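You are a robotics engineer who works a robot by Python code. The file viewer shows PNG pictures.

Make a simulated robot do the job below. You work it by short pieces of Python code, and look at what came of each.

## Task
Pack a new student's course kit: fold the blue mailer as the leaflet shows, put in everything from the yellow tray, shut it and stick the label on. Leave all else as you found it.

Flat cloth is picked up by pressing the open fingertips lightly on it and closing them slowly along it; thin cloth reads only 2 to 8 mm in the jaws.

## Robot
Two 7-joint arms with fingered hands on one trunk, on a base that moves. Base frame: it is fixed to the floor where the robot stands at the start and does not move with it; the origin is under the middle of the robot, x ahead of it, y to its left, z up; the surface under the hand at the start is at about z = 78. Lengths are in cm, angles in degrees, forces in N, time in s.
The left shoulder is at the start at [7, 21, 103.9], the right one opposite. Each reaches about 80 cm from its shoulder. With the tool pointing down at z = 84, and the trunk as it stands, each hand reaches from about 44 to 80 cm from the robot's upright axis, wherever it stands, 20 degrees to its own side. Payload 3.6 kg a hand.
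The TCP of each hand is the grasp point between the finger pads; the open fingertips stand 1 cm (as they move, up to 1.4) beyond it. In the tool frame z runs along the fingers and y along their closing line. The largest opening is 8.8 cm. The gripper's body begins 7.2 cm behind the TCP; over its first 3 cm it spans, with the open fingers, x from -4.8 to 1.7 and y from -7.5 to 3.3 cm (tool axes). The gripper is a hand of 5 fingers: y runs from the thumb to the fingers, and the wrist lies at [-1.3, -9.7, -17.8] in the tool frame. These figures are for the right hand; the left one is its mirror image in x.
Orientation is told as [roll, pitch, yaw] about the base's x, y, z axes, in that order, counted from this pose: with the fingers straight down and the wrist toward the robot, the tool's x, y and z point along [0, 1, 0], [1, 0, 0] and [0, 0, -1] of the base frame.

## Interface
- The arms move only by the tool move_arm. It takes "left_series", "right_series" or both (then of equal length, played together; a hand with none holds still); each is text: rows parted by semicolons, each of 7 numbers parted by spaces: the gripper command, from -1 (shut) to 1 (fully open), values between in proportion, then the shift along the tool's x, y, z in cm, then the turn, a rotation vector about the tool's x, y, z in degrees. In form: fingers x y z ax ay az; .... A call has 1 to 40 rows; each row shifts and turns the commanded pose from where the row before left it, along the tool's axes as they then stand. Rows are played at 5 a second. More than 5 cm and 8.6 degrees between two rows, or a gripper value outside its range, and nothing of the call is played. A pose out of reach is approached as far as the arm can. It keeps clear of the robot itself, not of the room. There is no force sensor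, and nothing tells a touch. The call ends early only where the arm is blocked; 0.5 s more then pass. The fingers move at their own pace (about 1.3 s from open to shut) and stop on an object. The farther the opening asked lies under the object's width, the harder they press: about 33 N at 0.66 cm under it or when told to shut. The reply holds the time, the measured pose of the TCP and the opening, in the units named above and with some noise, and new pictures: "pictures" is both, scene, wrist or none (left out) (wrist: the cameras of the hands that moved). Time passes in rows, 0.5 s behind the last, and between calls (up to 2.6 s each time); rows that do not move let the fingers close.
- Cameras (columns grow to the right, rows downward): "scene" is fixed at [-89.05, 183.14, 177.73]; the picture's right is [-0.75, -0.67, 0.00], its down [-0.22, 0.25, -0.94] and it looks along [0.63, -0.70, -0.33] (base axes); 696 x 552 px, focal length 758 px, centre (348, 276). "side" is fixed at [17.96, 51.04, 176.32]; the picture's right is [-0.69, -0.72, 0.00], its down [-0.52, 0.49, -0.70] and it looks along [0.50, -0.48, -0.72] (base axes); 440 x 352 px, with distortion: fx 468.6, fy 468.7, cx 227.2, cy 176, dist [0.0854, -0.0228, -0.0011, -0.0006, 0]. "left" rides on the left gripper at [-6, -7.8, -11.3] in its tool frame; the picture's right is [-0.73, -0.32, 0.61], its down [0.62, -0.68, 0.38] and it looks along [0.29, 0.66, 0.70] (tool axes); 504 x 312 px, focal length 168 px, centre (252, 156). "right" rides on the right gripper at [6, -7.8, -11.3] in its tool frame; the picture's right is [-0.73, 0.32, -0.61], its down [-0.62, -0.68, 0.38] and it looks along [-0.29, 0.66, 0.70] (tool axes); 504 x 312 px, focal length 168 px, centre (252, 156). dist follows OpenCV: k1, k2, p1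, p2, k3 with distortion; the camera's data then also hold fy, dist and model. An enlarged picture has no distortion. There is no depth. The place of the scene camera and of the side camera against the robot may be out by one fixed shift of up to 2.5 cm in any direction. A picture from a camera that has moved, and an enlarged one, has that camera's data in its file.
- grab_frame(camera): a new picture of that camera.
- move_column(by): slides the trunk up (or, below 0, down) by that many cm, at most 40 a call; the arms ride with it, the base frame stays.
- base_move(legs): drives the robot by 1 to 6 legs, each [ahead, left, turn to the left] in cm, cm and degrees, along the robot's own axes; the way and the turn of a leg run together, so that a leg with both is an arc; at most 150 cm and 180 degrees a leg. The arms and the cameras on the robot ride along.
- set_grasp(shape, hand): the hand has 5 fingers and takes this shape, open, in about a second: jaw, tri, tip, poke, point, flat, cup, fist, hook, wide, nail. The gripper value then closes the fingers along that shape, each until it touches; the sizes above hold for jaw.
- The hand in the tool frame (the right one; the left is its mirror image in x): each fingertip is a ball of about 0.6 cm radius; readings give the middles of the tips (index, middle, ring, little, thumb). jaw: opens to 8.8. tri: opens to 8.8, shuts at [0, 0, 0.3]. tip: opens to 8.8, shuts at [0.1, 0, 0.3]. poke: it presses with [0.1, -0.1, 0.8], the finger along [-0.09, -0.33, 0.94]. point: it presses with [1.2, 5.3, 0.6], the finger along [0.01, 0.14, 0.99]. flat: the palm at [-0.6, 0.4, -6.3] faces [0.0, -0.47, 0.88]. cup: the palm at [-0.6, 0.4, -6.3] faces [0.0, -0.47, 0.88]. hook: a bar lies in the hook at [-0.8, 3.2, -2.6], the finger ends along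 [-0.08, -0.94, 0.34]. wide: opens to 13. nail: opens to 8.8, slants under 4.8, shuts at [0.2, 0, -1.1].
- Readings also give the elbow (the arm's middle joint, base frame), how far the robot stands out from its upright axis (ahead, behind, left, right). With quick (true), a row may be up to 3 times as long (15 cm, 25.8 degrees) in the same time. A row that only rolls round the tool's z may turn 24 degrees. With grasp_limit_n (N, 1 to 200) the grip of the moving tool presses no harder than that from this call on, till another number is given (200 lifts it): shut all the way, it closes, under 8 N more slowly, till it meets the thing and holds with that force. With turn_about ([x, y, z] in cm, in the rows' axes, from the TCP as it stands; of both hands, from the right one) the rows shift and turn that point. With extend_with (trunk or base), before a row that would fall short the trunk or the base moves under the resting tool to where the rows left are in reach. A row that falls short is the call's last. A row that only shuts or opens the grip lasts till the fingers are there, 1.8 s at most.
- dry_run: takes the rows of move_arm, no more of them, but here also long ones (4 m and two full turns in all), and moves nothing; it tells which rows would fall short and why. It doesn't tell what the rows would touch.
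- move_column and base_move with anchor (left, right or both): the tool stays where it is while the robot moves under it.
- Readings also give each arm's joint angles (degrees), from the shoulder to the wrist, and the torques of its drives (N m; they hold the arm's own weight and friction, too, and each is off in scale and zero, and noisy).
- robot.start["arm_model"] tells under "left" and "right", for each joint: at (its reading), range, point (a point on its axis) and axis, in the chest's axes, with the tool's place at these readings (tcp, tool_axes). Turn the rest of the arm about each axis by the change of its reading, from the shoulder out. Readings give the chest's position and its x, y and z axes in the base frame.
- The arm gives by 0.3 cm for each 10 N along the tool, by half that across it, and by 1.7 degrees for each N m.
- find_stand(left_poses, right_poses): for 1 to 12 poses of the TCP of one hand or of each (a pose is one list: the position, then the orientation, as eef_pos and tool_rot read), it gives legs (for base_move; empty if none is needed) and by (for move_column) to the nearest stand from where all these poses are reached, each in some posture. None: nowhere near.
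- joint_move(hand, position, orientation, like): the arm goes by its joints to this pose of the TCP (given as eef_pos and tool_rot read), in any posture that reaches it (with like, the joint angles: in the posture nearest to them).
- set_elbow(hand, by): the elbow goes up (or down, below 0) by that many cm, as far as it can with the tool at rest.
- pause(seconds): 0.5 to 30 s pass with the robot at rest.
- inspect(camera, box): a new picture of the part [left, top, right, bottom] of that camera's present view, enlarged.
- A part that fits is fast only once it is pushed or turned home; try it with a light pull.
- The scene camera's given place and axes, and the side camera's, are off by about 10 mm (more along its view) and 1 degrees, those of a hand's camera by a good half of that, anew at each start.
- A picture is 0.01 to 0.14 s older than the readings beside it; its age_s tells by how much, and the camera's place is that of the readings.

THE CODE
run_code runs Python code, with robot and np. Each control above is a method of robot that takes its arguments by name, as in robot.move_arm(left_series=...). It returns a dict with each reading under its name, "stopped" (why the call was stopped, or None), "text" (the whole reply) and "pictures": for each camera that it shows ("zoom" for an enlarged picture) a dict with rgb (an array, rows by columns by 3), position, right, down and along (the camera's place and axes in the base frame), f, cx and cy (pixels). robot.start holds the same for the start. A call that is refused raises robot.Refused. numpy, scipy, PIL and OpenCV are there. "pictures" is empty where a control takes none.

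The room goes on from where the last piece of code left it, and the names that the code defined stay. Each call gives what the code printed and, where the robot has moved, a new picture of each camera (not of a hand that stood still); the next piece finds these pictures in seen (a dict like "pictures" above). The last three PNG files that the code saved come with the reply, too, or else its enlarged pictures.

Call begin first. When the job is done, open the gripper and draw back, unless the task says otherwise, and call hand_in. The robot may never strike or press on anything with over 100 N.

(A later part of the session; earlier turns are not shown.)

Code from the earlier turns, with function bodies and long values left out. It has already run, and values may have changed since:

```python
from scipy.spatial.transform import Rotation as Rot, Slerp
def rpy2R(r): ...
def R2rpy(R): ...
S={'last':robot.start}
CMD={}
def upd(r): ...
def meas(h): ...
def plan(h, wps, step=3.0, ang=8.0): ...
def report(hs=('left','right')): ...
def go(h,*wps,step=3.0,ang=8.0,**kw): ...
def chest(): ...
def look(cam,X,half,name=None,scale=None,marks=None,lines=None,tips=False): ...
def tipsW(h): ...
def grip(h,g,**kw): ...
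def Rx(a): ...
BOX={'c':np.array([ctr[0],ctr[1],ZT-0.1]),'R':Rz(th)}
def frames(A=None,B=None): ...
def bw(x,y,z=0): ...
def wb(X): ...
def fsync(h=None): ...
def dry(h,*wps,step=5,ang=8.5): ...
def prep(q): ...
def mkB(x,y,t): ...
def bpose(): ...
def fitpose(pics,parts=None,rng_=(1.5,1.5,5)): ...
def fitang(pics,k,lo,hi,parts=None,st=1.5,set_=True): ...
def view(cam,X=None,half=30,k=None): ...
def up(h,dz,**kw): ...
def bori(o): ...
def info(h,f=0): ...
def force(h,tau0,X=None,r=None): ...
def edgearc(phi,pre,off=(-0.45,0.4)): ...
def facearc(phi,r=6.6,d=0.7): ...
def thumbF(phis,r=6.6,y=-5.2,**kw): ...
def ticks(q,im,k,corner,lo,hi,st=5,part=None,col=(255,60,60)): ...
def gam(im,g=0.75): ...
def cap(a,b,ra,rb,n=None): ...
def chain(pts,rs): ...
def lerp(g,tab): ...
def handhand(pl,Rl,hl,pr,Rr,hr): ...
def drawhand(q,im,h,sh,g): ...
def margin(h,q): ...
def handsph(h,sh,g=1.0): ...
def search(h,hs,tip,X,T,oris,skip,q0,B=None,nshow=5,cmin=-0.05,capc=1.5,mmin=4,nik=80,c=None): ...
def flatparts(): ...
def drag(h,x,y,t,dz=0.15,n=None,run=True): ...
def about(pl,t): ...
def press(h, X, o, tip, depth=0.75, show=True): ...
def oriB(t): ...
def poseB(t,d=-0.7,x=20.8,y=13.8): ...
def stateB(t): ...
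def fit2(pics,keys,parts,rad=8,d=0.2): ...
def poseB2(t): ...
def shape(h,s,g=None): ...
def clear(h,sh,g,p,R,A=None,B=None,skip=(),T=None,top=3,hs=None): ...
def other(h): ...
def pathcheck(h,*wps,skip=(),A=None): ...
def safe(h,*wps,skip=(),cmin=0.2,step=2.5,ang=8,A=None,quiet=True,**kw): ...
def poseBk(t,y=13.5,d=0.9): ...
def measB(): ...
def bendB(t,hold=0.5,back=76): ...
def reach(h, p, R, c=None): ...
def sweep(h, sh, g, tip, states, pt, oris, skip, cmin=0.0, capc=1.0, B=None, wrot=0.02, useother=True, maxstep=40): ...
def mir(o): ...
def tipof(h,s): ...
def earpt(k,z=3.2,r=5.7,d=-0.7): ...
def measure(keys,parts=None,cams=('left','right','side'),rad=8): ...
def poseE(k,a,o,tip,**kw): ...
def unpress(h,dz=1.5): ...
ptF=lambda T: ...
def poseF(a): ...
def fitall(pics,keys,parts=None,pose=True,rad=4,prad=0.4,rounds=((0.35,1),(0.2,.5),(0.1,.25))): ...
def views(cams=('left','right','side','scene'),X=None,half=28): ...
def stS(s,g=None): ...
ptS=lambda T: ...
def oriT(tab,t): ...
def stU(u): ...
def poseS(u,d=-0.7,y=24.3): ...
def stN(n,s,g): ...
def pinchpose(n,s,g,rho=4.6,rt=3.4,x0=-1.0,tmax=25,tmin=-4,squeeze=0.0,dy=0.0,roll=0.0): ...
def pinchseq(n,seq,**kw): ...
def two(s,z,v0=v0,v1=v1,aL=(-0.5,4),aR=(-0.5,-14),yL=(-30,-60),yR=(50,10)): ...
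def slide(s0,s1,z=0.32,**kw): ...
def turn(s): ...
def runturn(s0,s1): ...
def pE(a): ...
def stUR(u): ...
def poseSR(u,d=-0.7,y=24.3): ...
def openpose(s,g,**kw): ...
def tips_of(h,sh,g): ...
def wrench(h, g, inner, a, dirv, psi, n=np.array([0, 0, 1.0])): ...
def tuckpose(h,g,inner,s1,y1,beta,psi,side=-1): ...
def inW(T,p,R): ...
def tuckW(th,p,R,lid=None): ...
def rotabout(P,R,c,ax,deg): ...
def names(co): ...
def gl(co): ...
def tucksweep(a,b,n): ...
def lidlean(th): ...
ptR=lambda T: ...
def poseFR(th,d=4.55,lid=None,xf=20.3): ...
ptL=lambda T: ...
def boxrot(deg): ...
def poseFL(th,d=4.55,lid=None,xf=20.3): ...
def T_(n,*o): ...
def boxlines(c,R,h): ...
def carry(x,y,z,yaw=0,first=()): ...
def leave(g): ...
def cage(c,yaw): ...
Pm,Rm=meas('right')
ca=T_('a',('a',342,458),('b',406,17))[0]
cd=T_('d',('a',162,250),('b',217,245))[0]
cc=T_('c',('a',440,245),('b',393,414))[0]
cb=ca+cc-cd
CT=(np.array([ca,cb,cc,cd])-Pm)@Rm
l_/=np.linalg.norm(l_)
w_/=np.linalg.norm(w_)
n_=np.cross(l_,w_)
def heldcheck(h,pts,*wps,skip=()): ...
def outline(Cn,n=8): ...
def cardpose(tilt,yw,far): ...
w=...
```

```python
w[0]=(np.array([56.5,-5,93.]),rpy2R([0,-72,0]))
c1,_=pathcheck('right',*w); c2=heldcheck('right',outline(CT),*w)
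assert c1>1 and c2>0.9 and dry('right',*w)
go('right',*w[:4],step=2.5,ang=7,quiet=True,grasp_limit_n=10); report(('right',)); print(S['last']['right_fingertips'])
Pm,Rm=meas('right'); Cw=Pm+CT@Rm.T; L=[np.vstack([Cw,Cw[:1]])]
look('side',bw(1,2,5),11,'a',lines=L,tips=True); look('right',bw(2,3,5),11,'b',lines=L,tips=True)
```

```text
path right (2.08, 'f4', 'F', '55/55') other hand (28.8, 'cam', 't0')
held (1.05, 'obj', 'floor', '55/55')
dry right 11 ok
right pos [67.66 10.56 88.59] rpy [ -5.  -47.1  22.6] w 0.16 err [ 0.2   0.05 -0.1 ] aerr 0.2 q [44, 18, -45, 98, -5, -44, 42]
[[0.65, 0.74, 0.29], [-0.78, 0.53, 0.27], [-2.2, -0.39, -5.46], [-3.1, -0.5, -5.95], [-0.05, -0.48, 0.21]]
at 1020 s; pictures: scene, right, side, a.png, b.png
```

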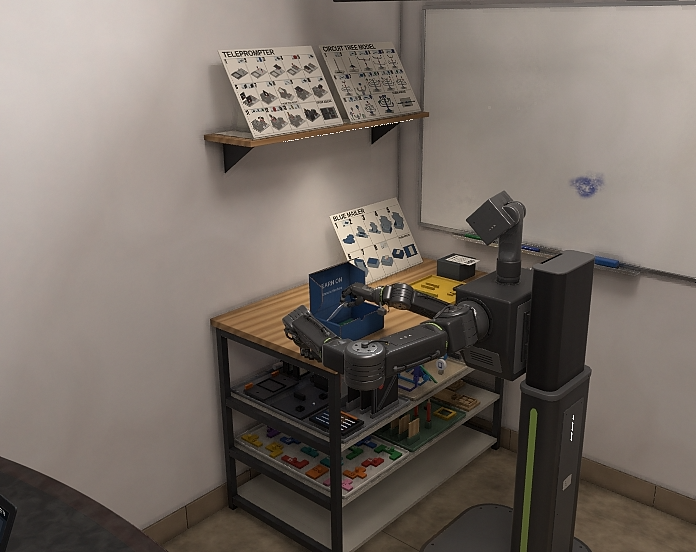

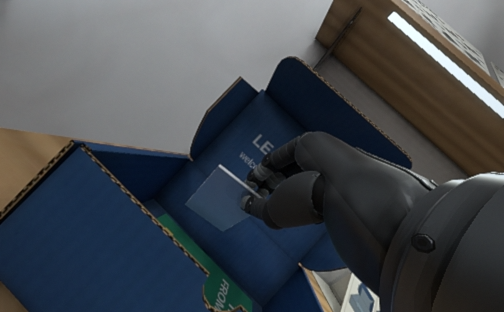

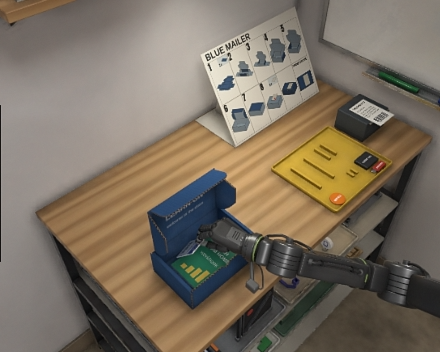

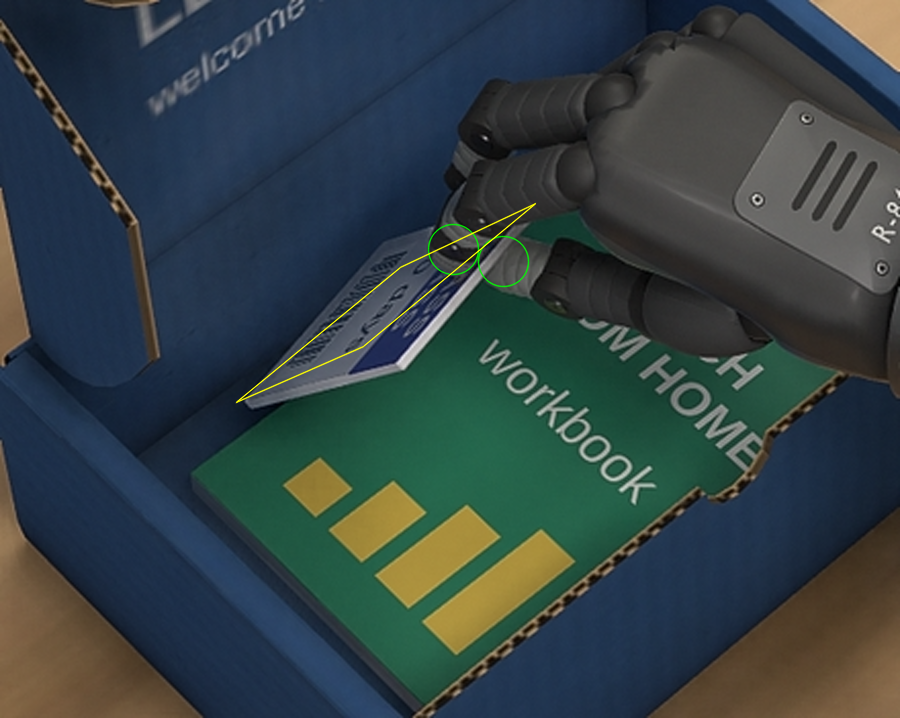

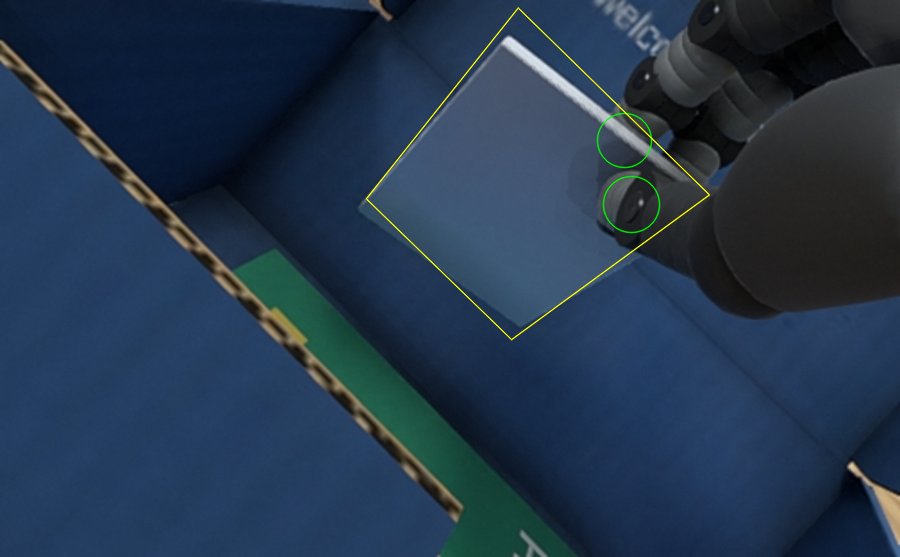

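```python
Pf,Rf=w[4]; go('right',(Pf-[0.2,0,0.15],Rf),step=0.7,quiet=True)
go('right',(None,None,-0.45,4),quiet=True); upd(robot.pause(seconds=0.5))
look('side',bw(1,2,4),11,'a',tips=True)
tz=Rf@np.array([0,0,1.])
w2=[(CMD['right'][0]-tz*2.5,None),(CMD['right'][0]-tz*5+[0,0,2],None),(bw(-8,-3,14),None)]
pathcheck('right',*w2); go('right',w2[0],step=0.6,quiet=True); go('right',*w2[1:],step=2,quiet=True)
look('side',bw(0,0,2),13,'b',tips=True)
```

```text
path right (1.22, 'f4', 'F', '1/18') other hand (28.9, 'cam', 't0')
at 1027 s; pictures: scene, right, side, a.png, b.png
```

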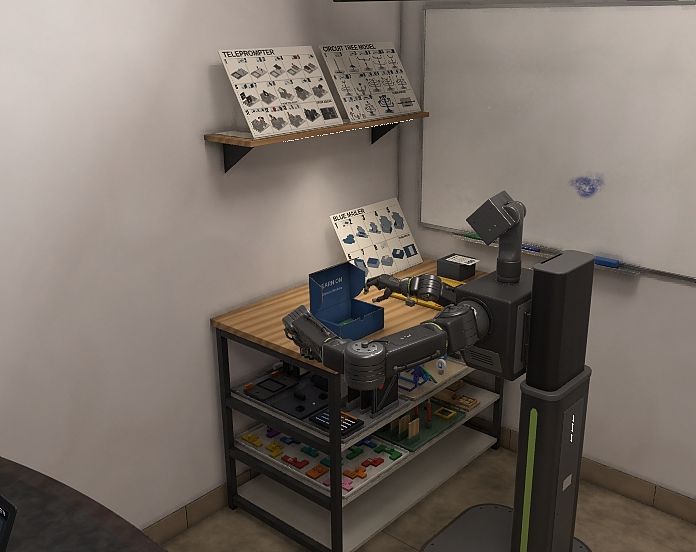

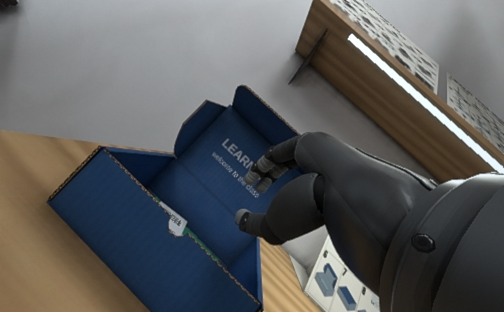

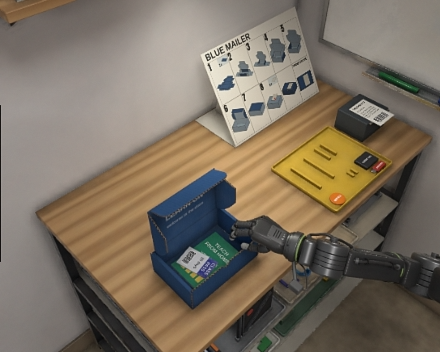

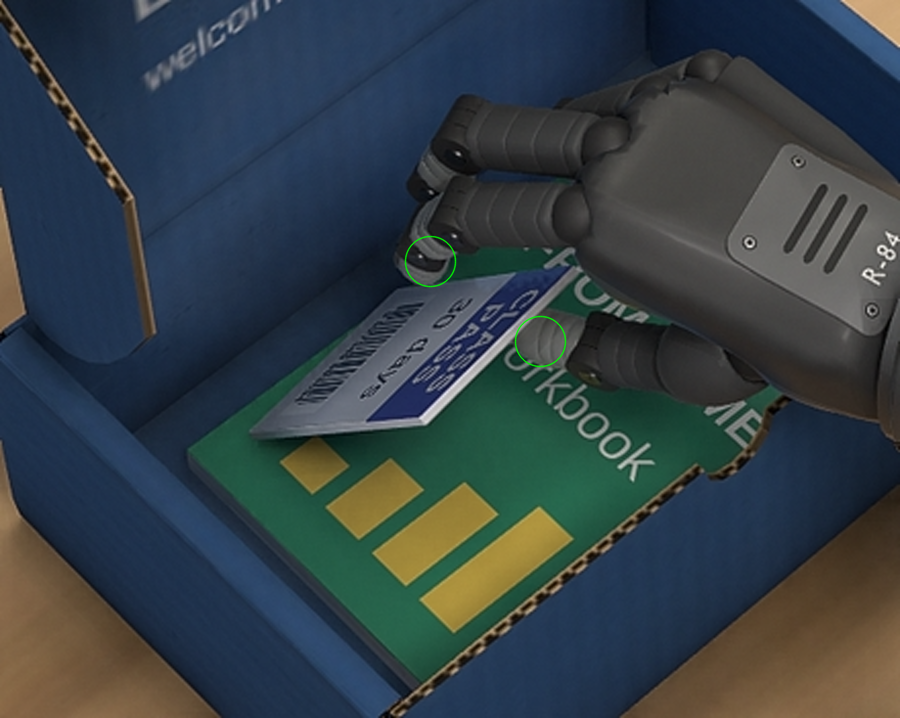

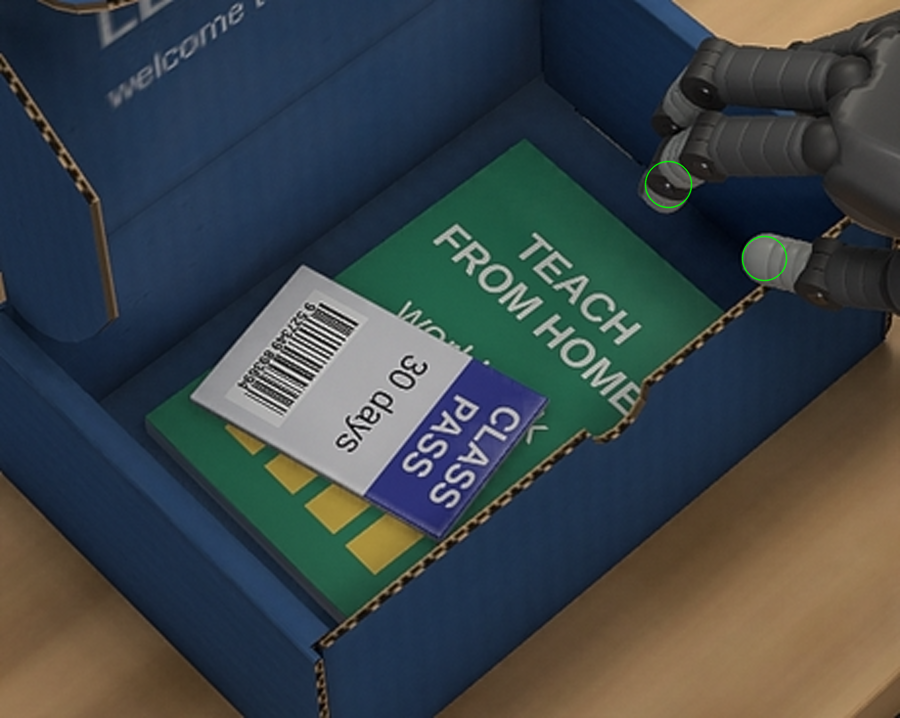

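```python
safe('right',(np.array([54,-10,90.]),rpy2R([0,-25,25]),1))
r=upd(robot.move_column(by=16)); fsync()
r=upd(robot.base_move(legs=[[0,-14.5,0],[13,0,0]])); print(r['stopped'],r['robot x, y, heading']); fsync(); report(('left','right'))
oM=rpy2R([0,0,90.5]); PM_=np.array([61.3,-49.3,79.15+0.3])
grip('right',0.56,grasp_limit_n=200)
w=[(np.array([63,-40,92.]),rpy2R([0,0,55])),(PM_+[0,0,4],oM)]
safe('right',*w); upd(robot.pause(seconds=0.5)); report(('right',)); print(S['last']['right_fingertips'],S['last']['stands out'],clear('right','tri',0.56,PM_,oM,skip=[('*','tray')]))
Lm=boxlines(np.array([61.3,-49.3,79.25]),np.eye(3),np.array([2.3,3.0,0.7]))
look('side',PM_+[0,0,2],8,'a',lines=Lm,tips=True); look('right',PM_,8,'b',lines=Lm,tips=True)
```

```text
path right (4.81, 't4', 'F', '2/25') other hand (34.5, 'cam', 't0')
dry right 4 ok
None [14.38, -2.69, -0.1]
left pos [ 57.78  32.78 101.93] rpy [  0.   -0.1 -60.2] w 8.07 err [0. 0. 0.] aerr 0.0 q [74, 88, -72, 108, 116, -64, -46]
right pos [ 66.81 -24.7  106.05] rpy [ -0.1 -24.9  25.3] w 8.16 err [0. 0. 0.] aerr 0.0 q [39, 68, -33, 126, 54, -49, 29]
path right (1.13, 't1', 'tray', '50/50') other hand (50.7, 't0', 't0')
dry right 10 ok
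right pos [ 61.28 -49.53  83.35] rpy [-0.4 -0.2 90.3] w 6.85 err [-0.02 -0.23 -0.1 ] aerr 0.5 q [66, 61, -89, 47, 132, -80, -116]
[[0.73, 4.01, 0.41], [-0.76, 3.98, 0.27], [-2.07, -0.58, -4.74], [-3.1, -0.76, -5.14], [-0.06, -4.09, 0.17]] [53.2, 26.7, 57.6, 62.2] [(0.33, 't1', 'table'), (2.29, 'palm', 'disp'), (26.52, 'wrist', 'leaf')]
at 1045 s; pictures: scene, right, left, side, a.png, b.png
```

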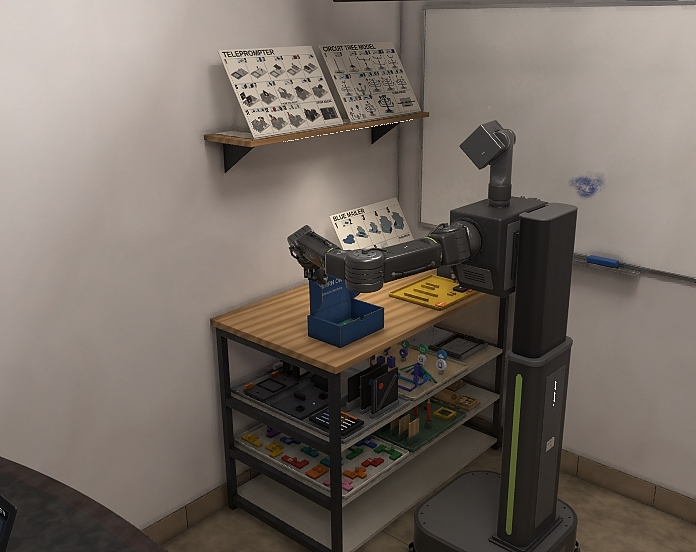

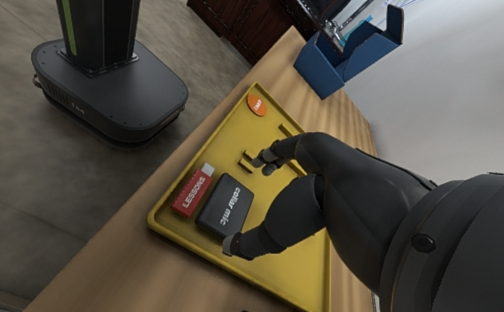

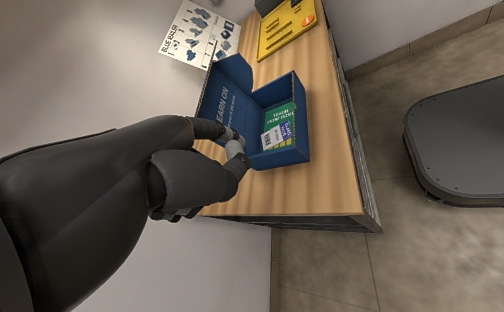

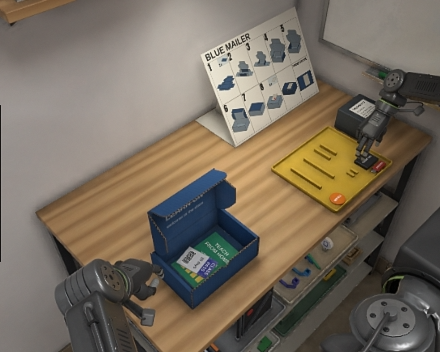

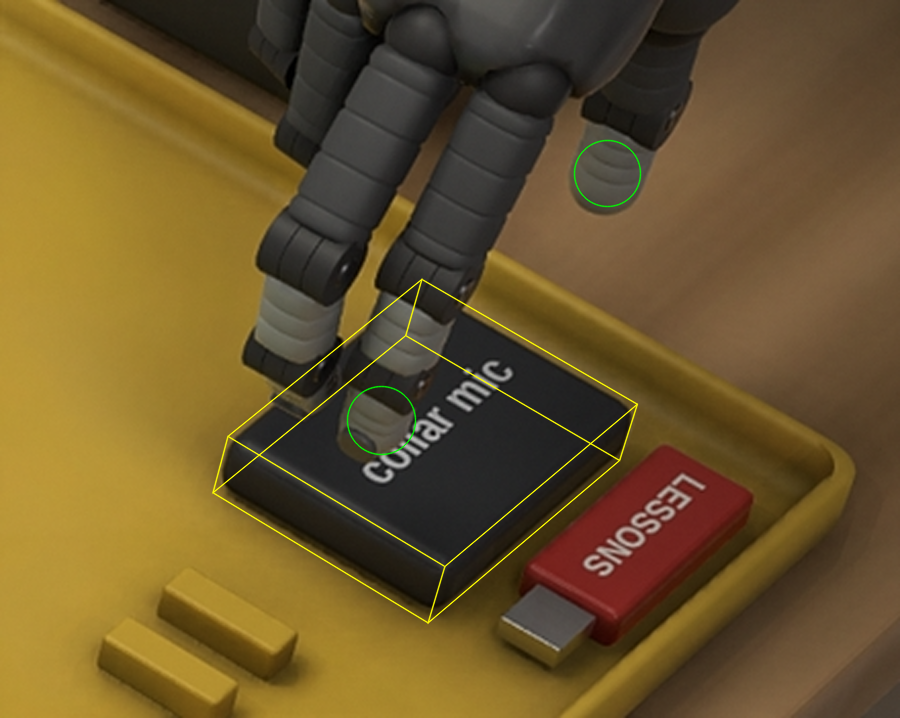

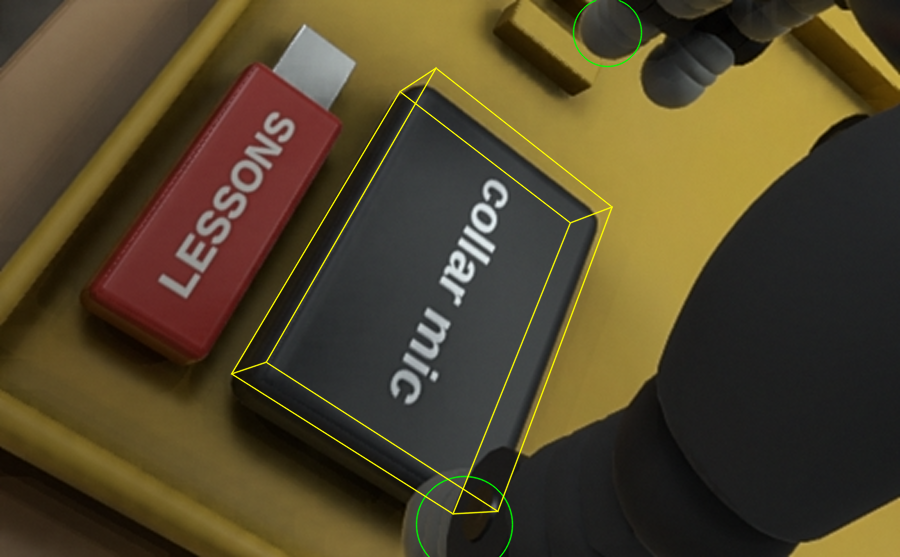

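```python
oM=rpy2R([-1.2,0,90.5]); Pt=np.array([61.3,-49.15,79.47]); e_=np.array([-0.02,-0.2,0.05])
assert dry('right',(Pt-e_+[0,0,2],oM),(Pt-e_,oM))
go('right',(Pt-e_+[0,0,2],oM,0.52),step=1,quiet=True); upd(robot.pause(seconds=0.5)); e_=meas('right')[0]-CMD['right'][0]; print(e_.round(2),tipsW('right').round(2))
look('side',PM_+[0,-2,1],6,'a',lines=Lm,tips=True)
go('right',(Pt-e_,oM),step=0.6,quiet=True); report(('right',)); print(tipsW('right').round(2))
if meas('right')[0][2]<79.8:
    go('right',(None,None,0.05,5),quiet=True,grasp_limit_n=10); upd(robot.pause(seconds=0.8)); report(('right',)); print(tipsW('right').round(2))
    go('right',(CMD['right'][0]+[0,0.3,3],None),step=0.8,quiet=True); report(('right',))
look('side',PM_+[0,0,2],8,'b',tips=True); look('right',PM_+[0,0,2],8,'c',tips=True)
```

```text
dry right 2 ok
[-0.07 -0.15 -0.11] [[ 60.57 -45.2   80.86]
 [ 62.   -45.12  81.06]
 [ 63.21 -49.68  86.09]
 [ 64.24 -49.85  86.52]
 [ 61.29 -53.1   81.08]]
right pos [ 61.21 -49.1   79.62] rpy [-1.3 -0.1 90.3] w 6.61 err [-0.16 -0.1   0.04] aerr 0.2 q [61, 57, -88, 42, 133, -78, -121]
[[ 60.53 -45.2   79.17]
 [ 61.96 -45.12  79.37]
 [ 63.17 -49.68  84.4 ]
 [ 64.2  -49.85  84.83]
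 [ 61.25 -53.1   79.39]]
right pos [ 61.41 -49.06  79.6 ] rpy [-1.3 -0.1 90.3] w 5.66 err [ 0.04 -0.06  0.02] aerr 0.2 q [61, 57, -88, 41, 133, -78, -121]
[[ 60.73 -45.46  79.32]
 [ 62.06 -45.38  79.31]
 [ 63.4  -49.58  85.14]
 [ 64.3  -49.61  85.64]
 [ 61.46 -52.52  79.32]]
right pos [ 61.35 -48.67  82.54] rpy [-1.3 -0.1 90.3] w 5.66 err [-0.02  0.03 -0.04] aerr 0.2 q [63, 62, -87, 50, 131, -78, -116]
at 1053 s; pictures: scene, right, side, a.png, b.png, c.png
```

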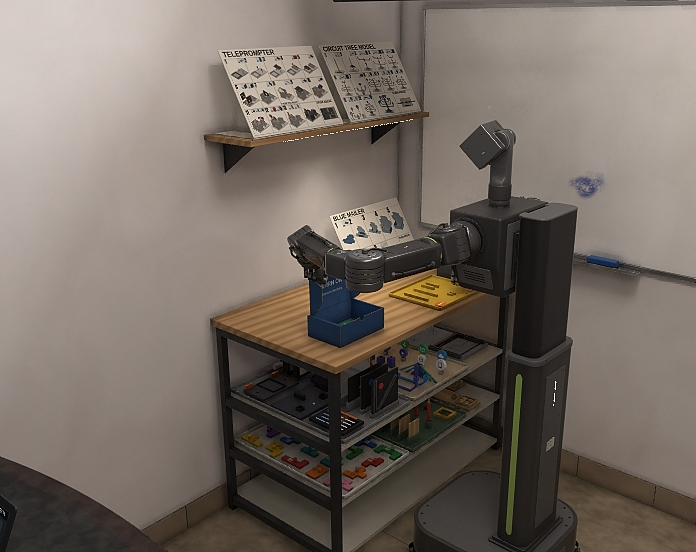

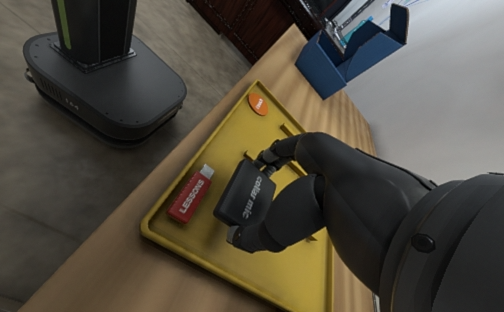

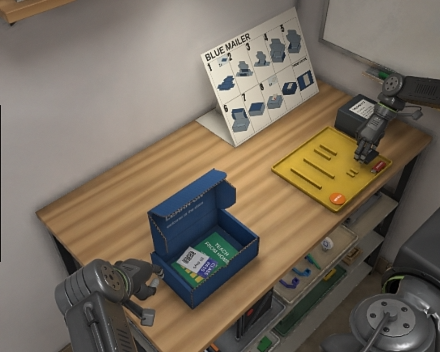

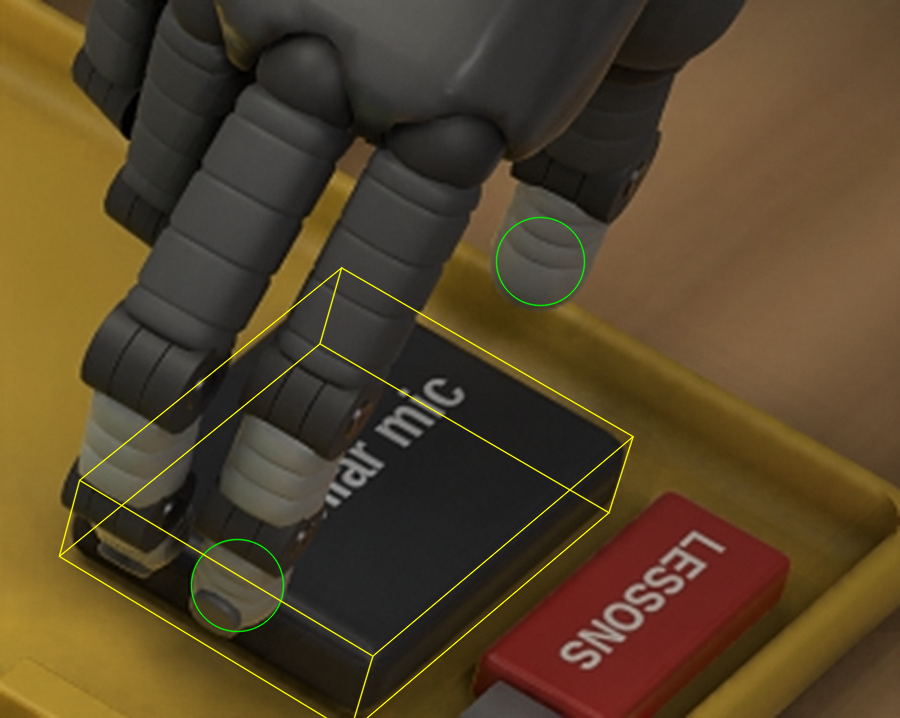

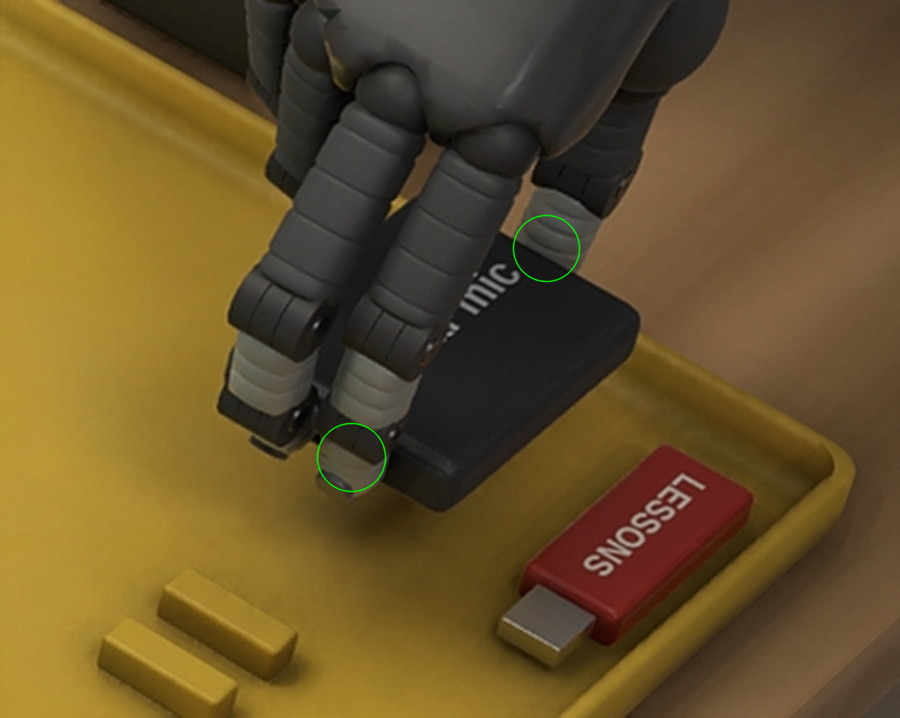

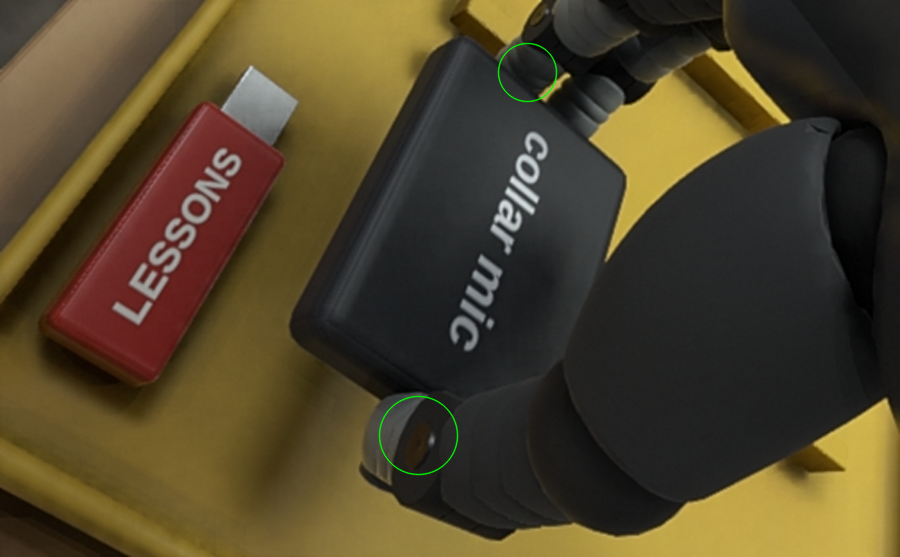

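```python
go('right',(CMD['right'][0]+[0,0.5,1.5],None),quiet=True)
carry(0.0,-4.0,2.2,first=[(np.array([62,-42,85.]),rpy2R([0,0,70])),(np.array([63,-28,86.]),rpy2R([0,0,35]))])
look('side',bw(0,-2,3),12,'a',tips=True)
leave(0.5)
look('side',bw(0,0,2),13,'b',tips=True)
```

```text
path right (1.62, 'f1', 'B', '99/99') other hand (14.1, 'cam', 't0')
dry right 21 ok
right pos [68.    5.24 80.43] rpy [0.2 0.  0.2] w 5.73 err [ 0.05 -0.04 -0.04] aerr 0.4 q [77, 1, -113, 77, 40, -64, 99]
[[ 3.59 -3.08  1.77]
 [ 3.69 -4.5   1.85]
 [-0.43 -5.93  7.65]
 [-0.44 -6.97  8.16]
 [-3.41 -3.76  1.87]]
path right (1.25, 'f1', 'B', '2/25') other hand (13.9, 'cam', 't0')
at 1067 s; pictures: scene, right, side, a.png, b.png
```

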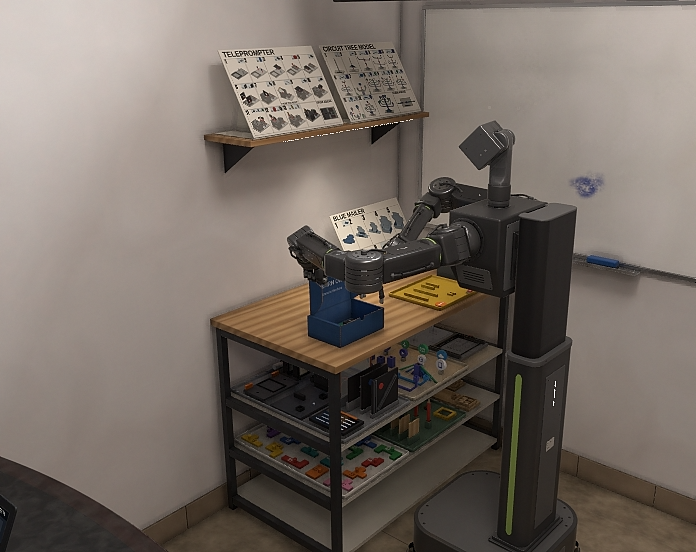

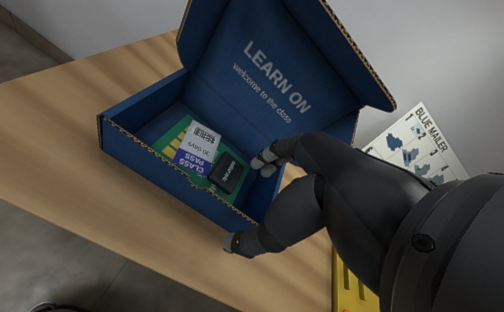

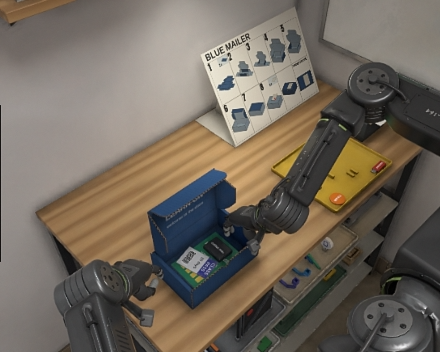

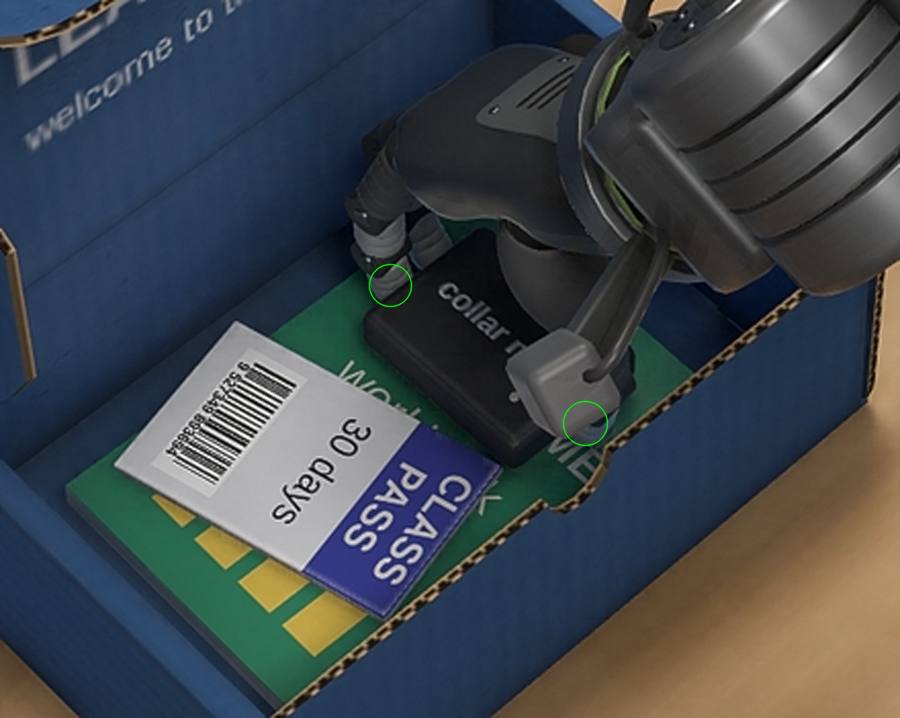

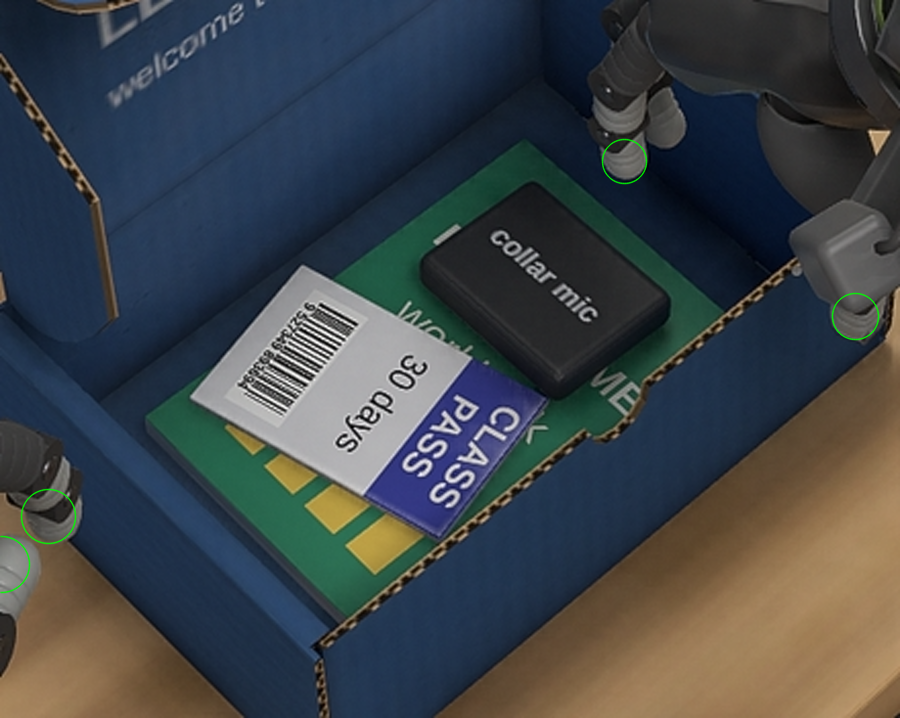

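```python
oU=rpy2R([-1,0,90.8]); PU=np.array([57.37,-49.25,79.45])
safe('right',(np.array([60,-14,91.]),rpy2R([0,0,15])),(np.array([62,-40,90.]),rpy2R([0,0,60])))
shape('right','tip',1); grip('right',0.48,grasp_limit_n=200)
safe('right',(PU+[0,0,3.2],oU),cmin=0.1); upd(robot.pause(seconds=0.5)); report(('right',)); print(S['last']['right_fingertips'],tipsW('right').round(2))
Lu=boxlines(np.array([57.37,-50.1,79.0]),np.eye(3),np.array([0.97,2.25,0.45]))+boxlines(np.array([57.3,-47.25,79.03]),np.eye(3),np.array([0.6,0.6,0.23]))
look('side',PU+[0,0,1.5],7,'a',lines=Lu,tips=True); look('right',PU,7,'b',lines=Lu,tips=True)
```

```text
path right (2.84, 'f1', 'fR', '10/66') other hand (16.5, 'cam', 't0')
dry right 10 ok
path right (0.44, 't0', 'tray', '19/19') other hand (64.0, 'f0', 't0')
dry right 4 ok
right pos [ 57.45 -49.36  82.58] rpy [-1.  -0.3 90.9] w 6.41 err [ 0.08 -0.11 -0.07] aerr 0.3 q [75, 69, -109, 61, 141, -71, -119]
[[0.01, 3.91, 0.28], [-0.77, -0.3, -3.93], [-2.08, -0.59, -4.65], [-3.15, -0.76, -5.11], [-0.03, -3.92, 0.16]] [[ 57.38 -45.45  82.32]
 [ 58.16 -49.67  86.52]
 [ 59.46 -49.94  87.26]
 [ 60.52 -50.1   87.74]
 [ 57.54 -53.28  82.4 ]]
at 1077 s; pictures: scene, right, side, a.png, b.png
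```

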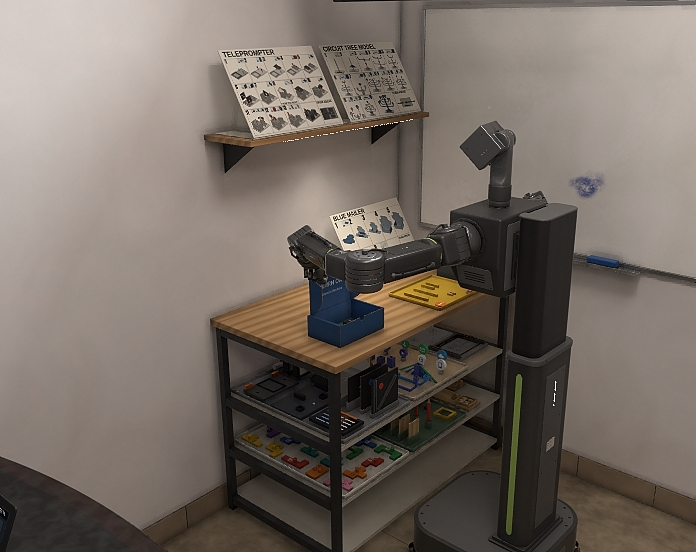

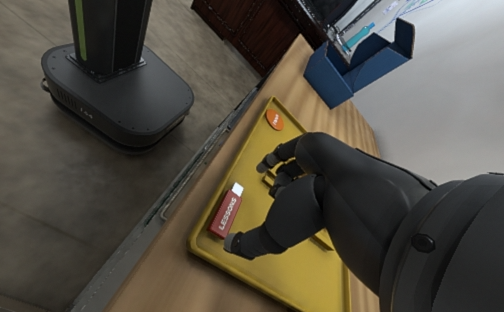

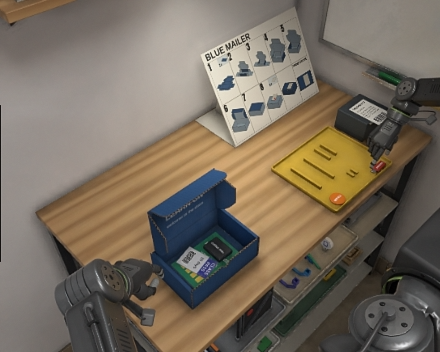

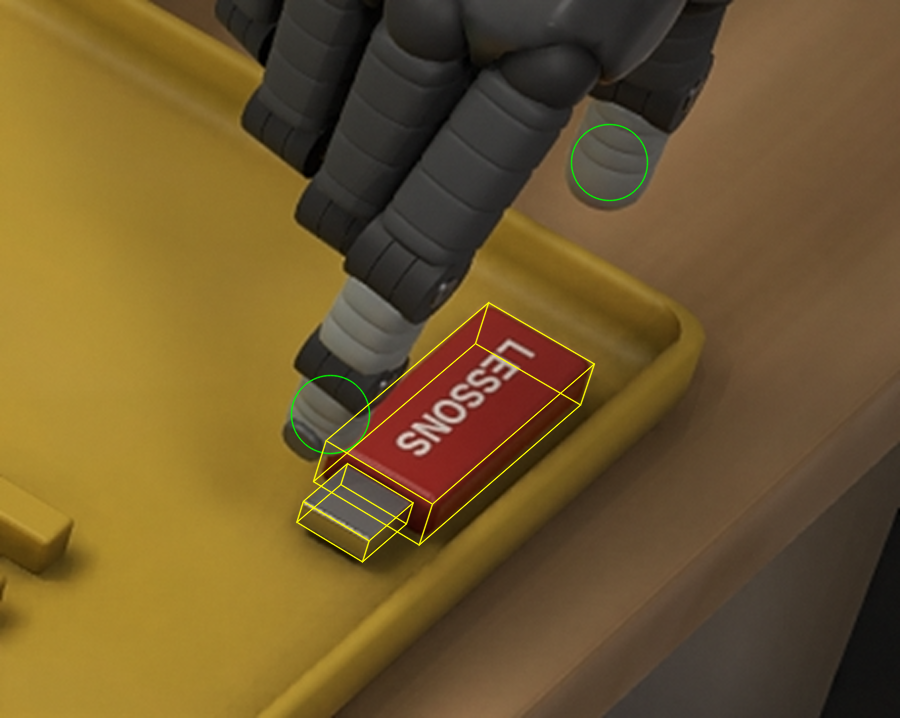

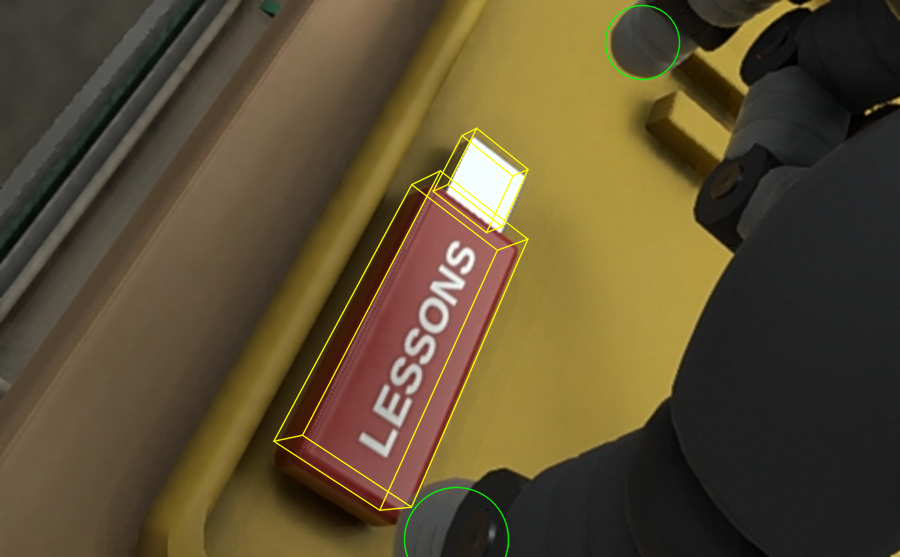

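```python
e_=meas('right')[0]-CMD['right'][0]; Pt=np.array([57.3,-49.33,79.42])
go('right',(Pt-e_*[1,1,0],oU),step=0.6,quiet=True); report(('right',)); print(tipsW('right').round(2))
if meas('right')[0][2]<79.7:
    go('right',(None,None,0.05,5),quiet=True,grasp_limit_n=5); upd(robot.pause(seconds=0.8)); report(('right',)); print(tipsW('right').round(2))
    look('side',PU,6,'a',lines=Lu,tips=True)
    P=CMD['right'][0]; go('right',(P+[0.3,0.2,0.4],None),(P+[7.5,0.6,0.4],None),(P+[7.5,0.6,0.0],None),step=0.8,quiet=True); report(('right',))
look('side',np.array([62,-49,80]),8,'b',tips=True)
```

```text
right pos [ 57.25 -49.26  79.37] rpy [-0.9 -0.3 90.8] w 6.41 err [ 0.03 -0.04 -0.05] aerr 0.3 q [71, 65, -111, 56, 146, -69, -124]
[[ 57.19 -45.35  79.11]
 [ 57.96 -49.57  83.31]
 [ 59.27 -49.85  84.05]
 [ 60.33 -50.    84.52]
 [ 57.34 -53.18  79.19]]
right pos [ 57.25 -49.25  79.41] rpy [-1.  -0.2 90.9] w 5.55 err [ 0.03 -0.03 -0.01] aerr 0.2 q [71, 65, -111, 56, 146, -69, -124]
[[ 57.24 -45.9   78.94]
 [ 57.88 -49.5   84.1 ]
 [ 59.3  -49.63  84.84]
 [ 60.21 -49.69  85.27]
 [ 57.3  -52.48  79.04]]
EXTRA {'right hand out of reach, approached as far as the arm can': 'row 11 (row 11: joint 5, 6 at its end (1 is at the shoulder); short by 0.6 cm and 0.0 degrees)'}
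STOPPED: None
right pos [ 64.06 -48.62  79.84] rpy [-1.4  0.1 90.8] w 5.52 err [-0.66  0.    0.42] aerr 0.4 q [72, 46, -122, 25, 161, -81, -130]
Traceback (most recent call last):
  File "code171", line 6, in <module>
    P=CMD['right'][0]; go('right',(P+[0.3,0.2,0.4],None),(P+[7.5,0.6,0.4],None),(P+[7.5,0.6,0.0],None),step=0.8,quiet=True); report(('right',))
                       ~~^^^^^^^^^^^^^^^^^^^^^^^^^^^^^^^^^^^^^^^^^^^^^^^^^^^^^^^^^^^^^^^^^^^^^^^^^^^^^^^^^^^^^^^^^^^^^^^^^^
  File "code5", line 62, in go
    return play(L=t,**kw) if h=='left' else play(Rr=t,**kw)
                                            ~~~~^^^^^^^^^^^
  File "code10", line 20, in play
    raise RuntimeError('move ended early')
RuntimeError: move ended early
at 1084 s; pictures: scene, right, side, a.png
```

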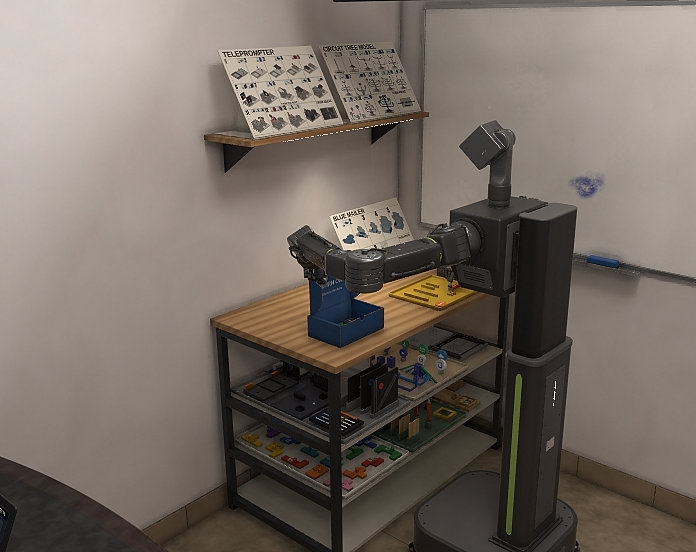

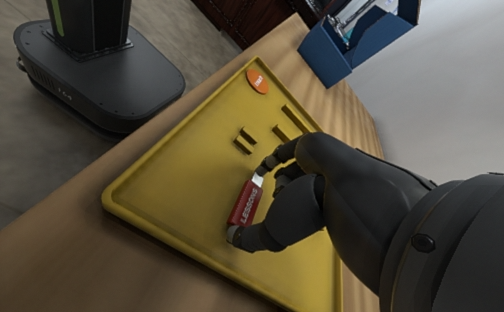

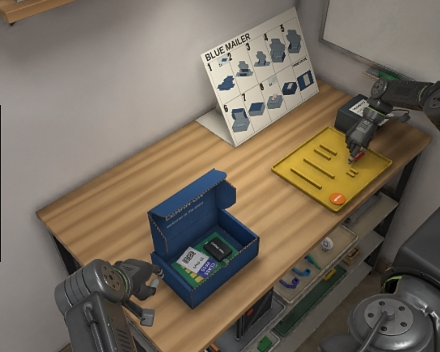

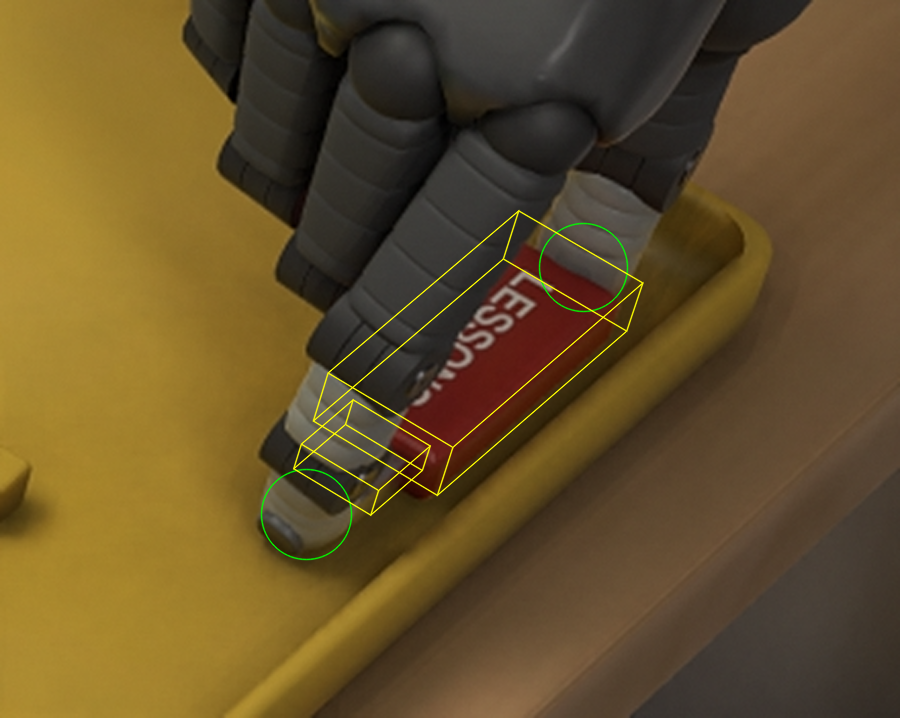

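```python
go('right',(np.array([63.0,-48.6,79.8]),oU),(np.array([63.0,-48.6,79.4]),oU),step=0.6,quiet=True)
go('right',(None,None,0.5,3),quiet=True); upd(robot.pause(seconds=0.5))
go('right',(np.array([62.5,-48.6,84.]),oU),step=1.5,quiet=True)
safe('right',(np.array([63,-48,87.]),rpy2R([0,0,45])),(np.array([63.5,-49.5,86.]),rpy2R([0,0,1])))
shape('right','tri',1); grip('right',-0.1,grasp_limit_n=200); upd(robot.pause(seconds=0.6))
look('side',np.array([63,-49,80]),7,'s2',tips=True); look('right',np.array([63,-49,79]),7,'t6',tips=True); print(S['last']['right_fingertips'])
```

```text
path right (2.04, 't0', 'tray', '1/23') other hand (69.1, 'cam', 't0')
dry right 12 ok
[[0.68, 2.49, 0.36], [-0.75, 2.6, 0.32], [-2.06, -0.61, -4.71], [-3.02, -0.71, -5.16], [-0.04, -2.58, 0.24]]
at 1096 s; pictures: scene, right, side, s2.png, t6.png
```

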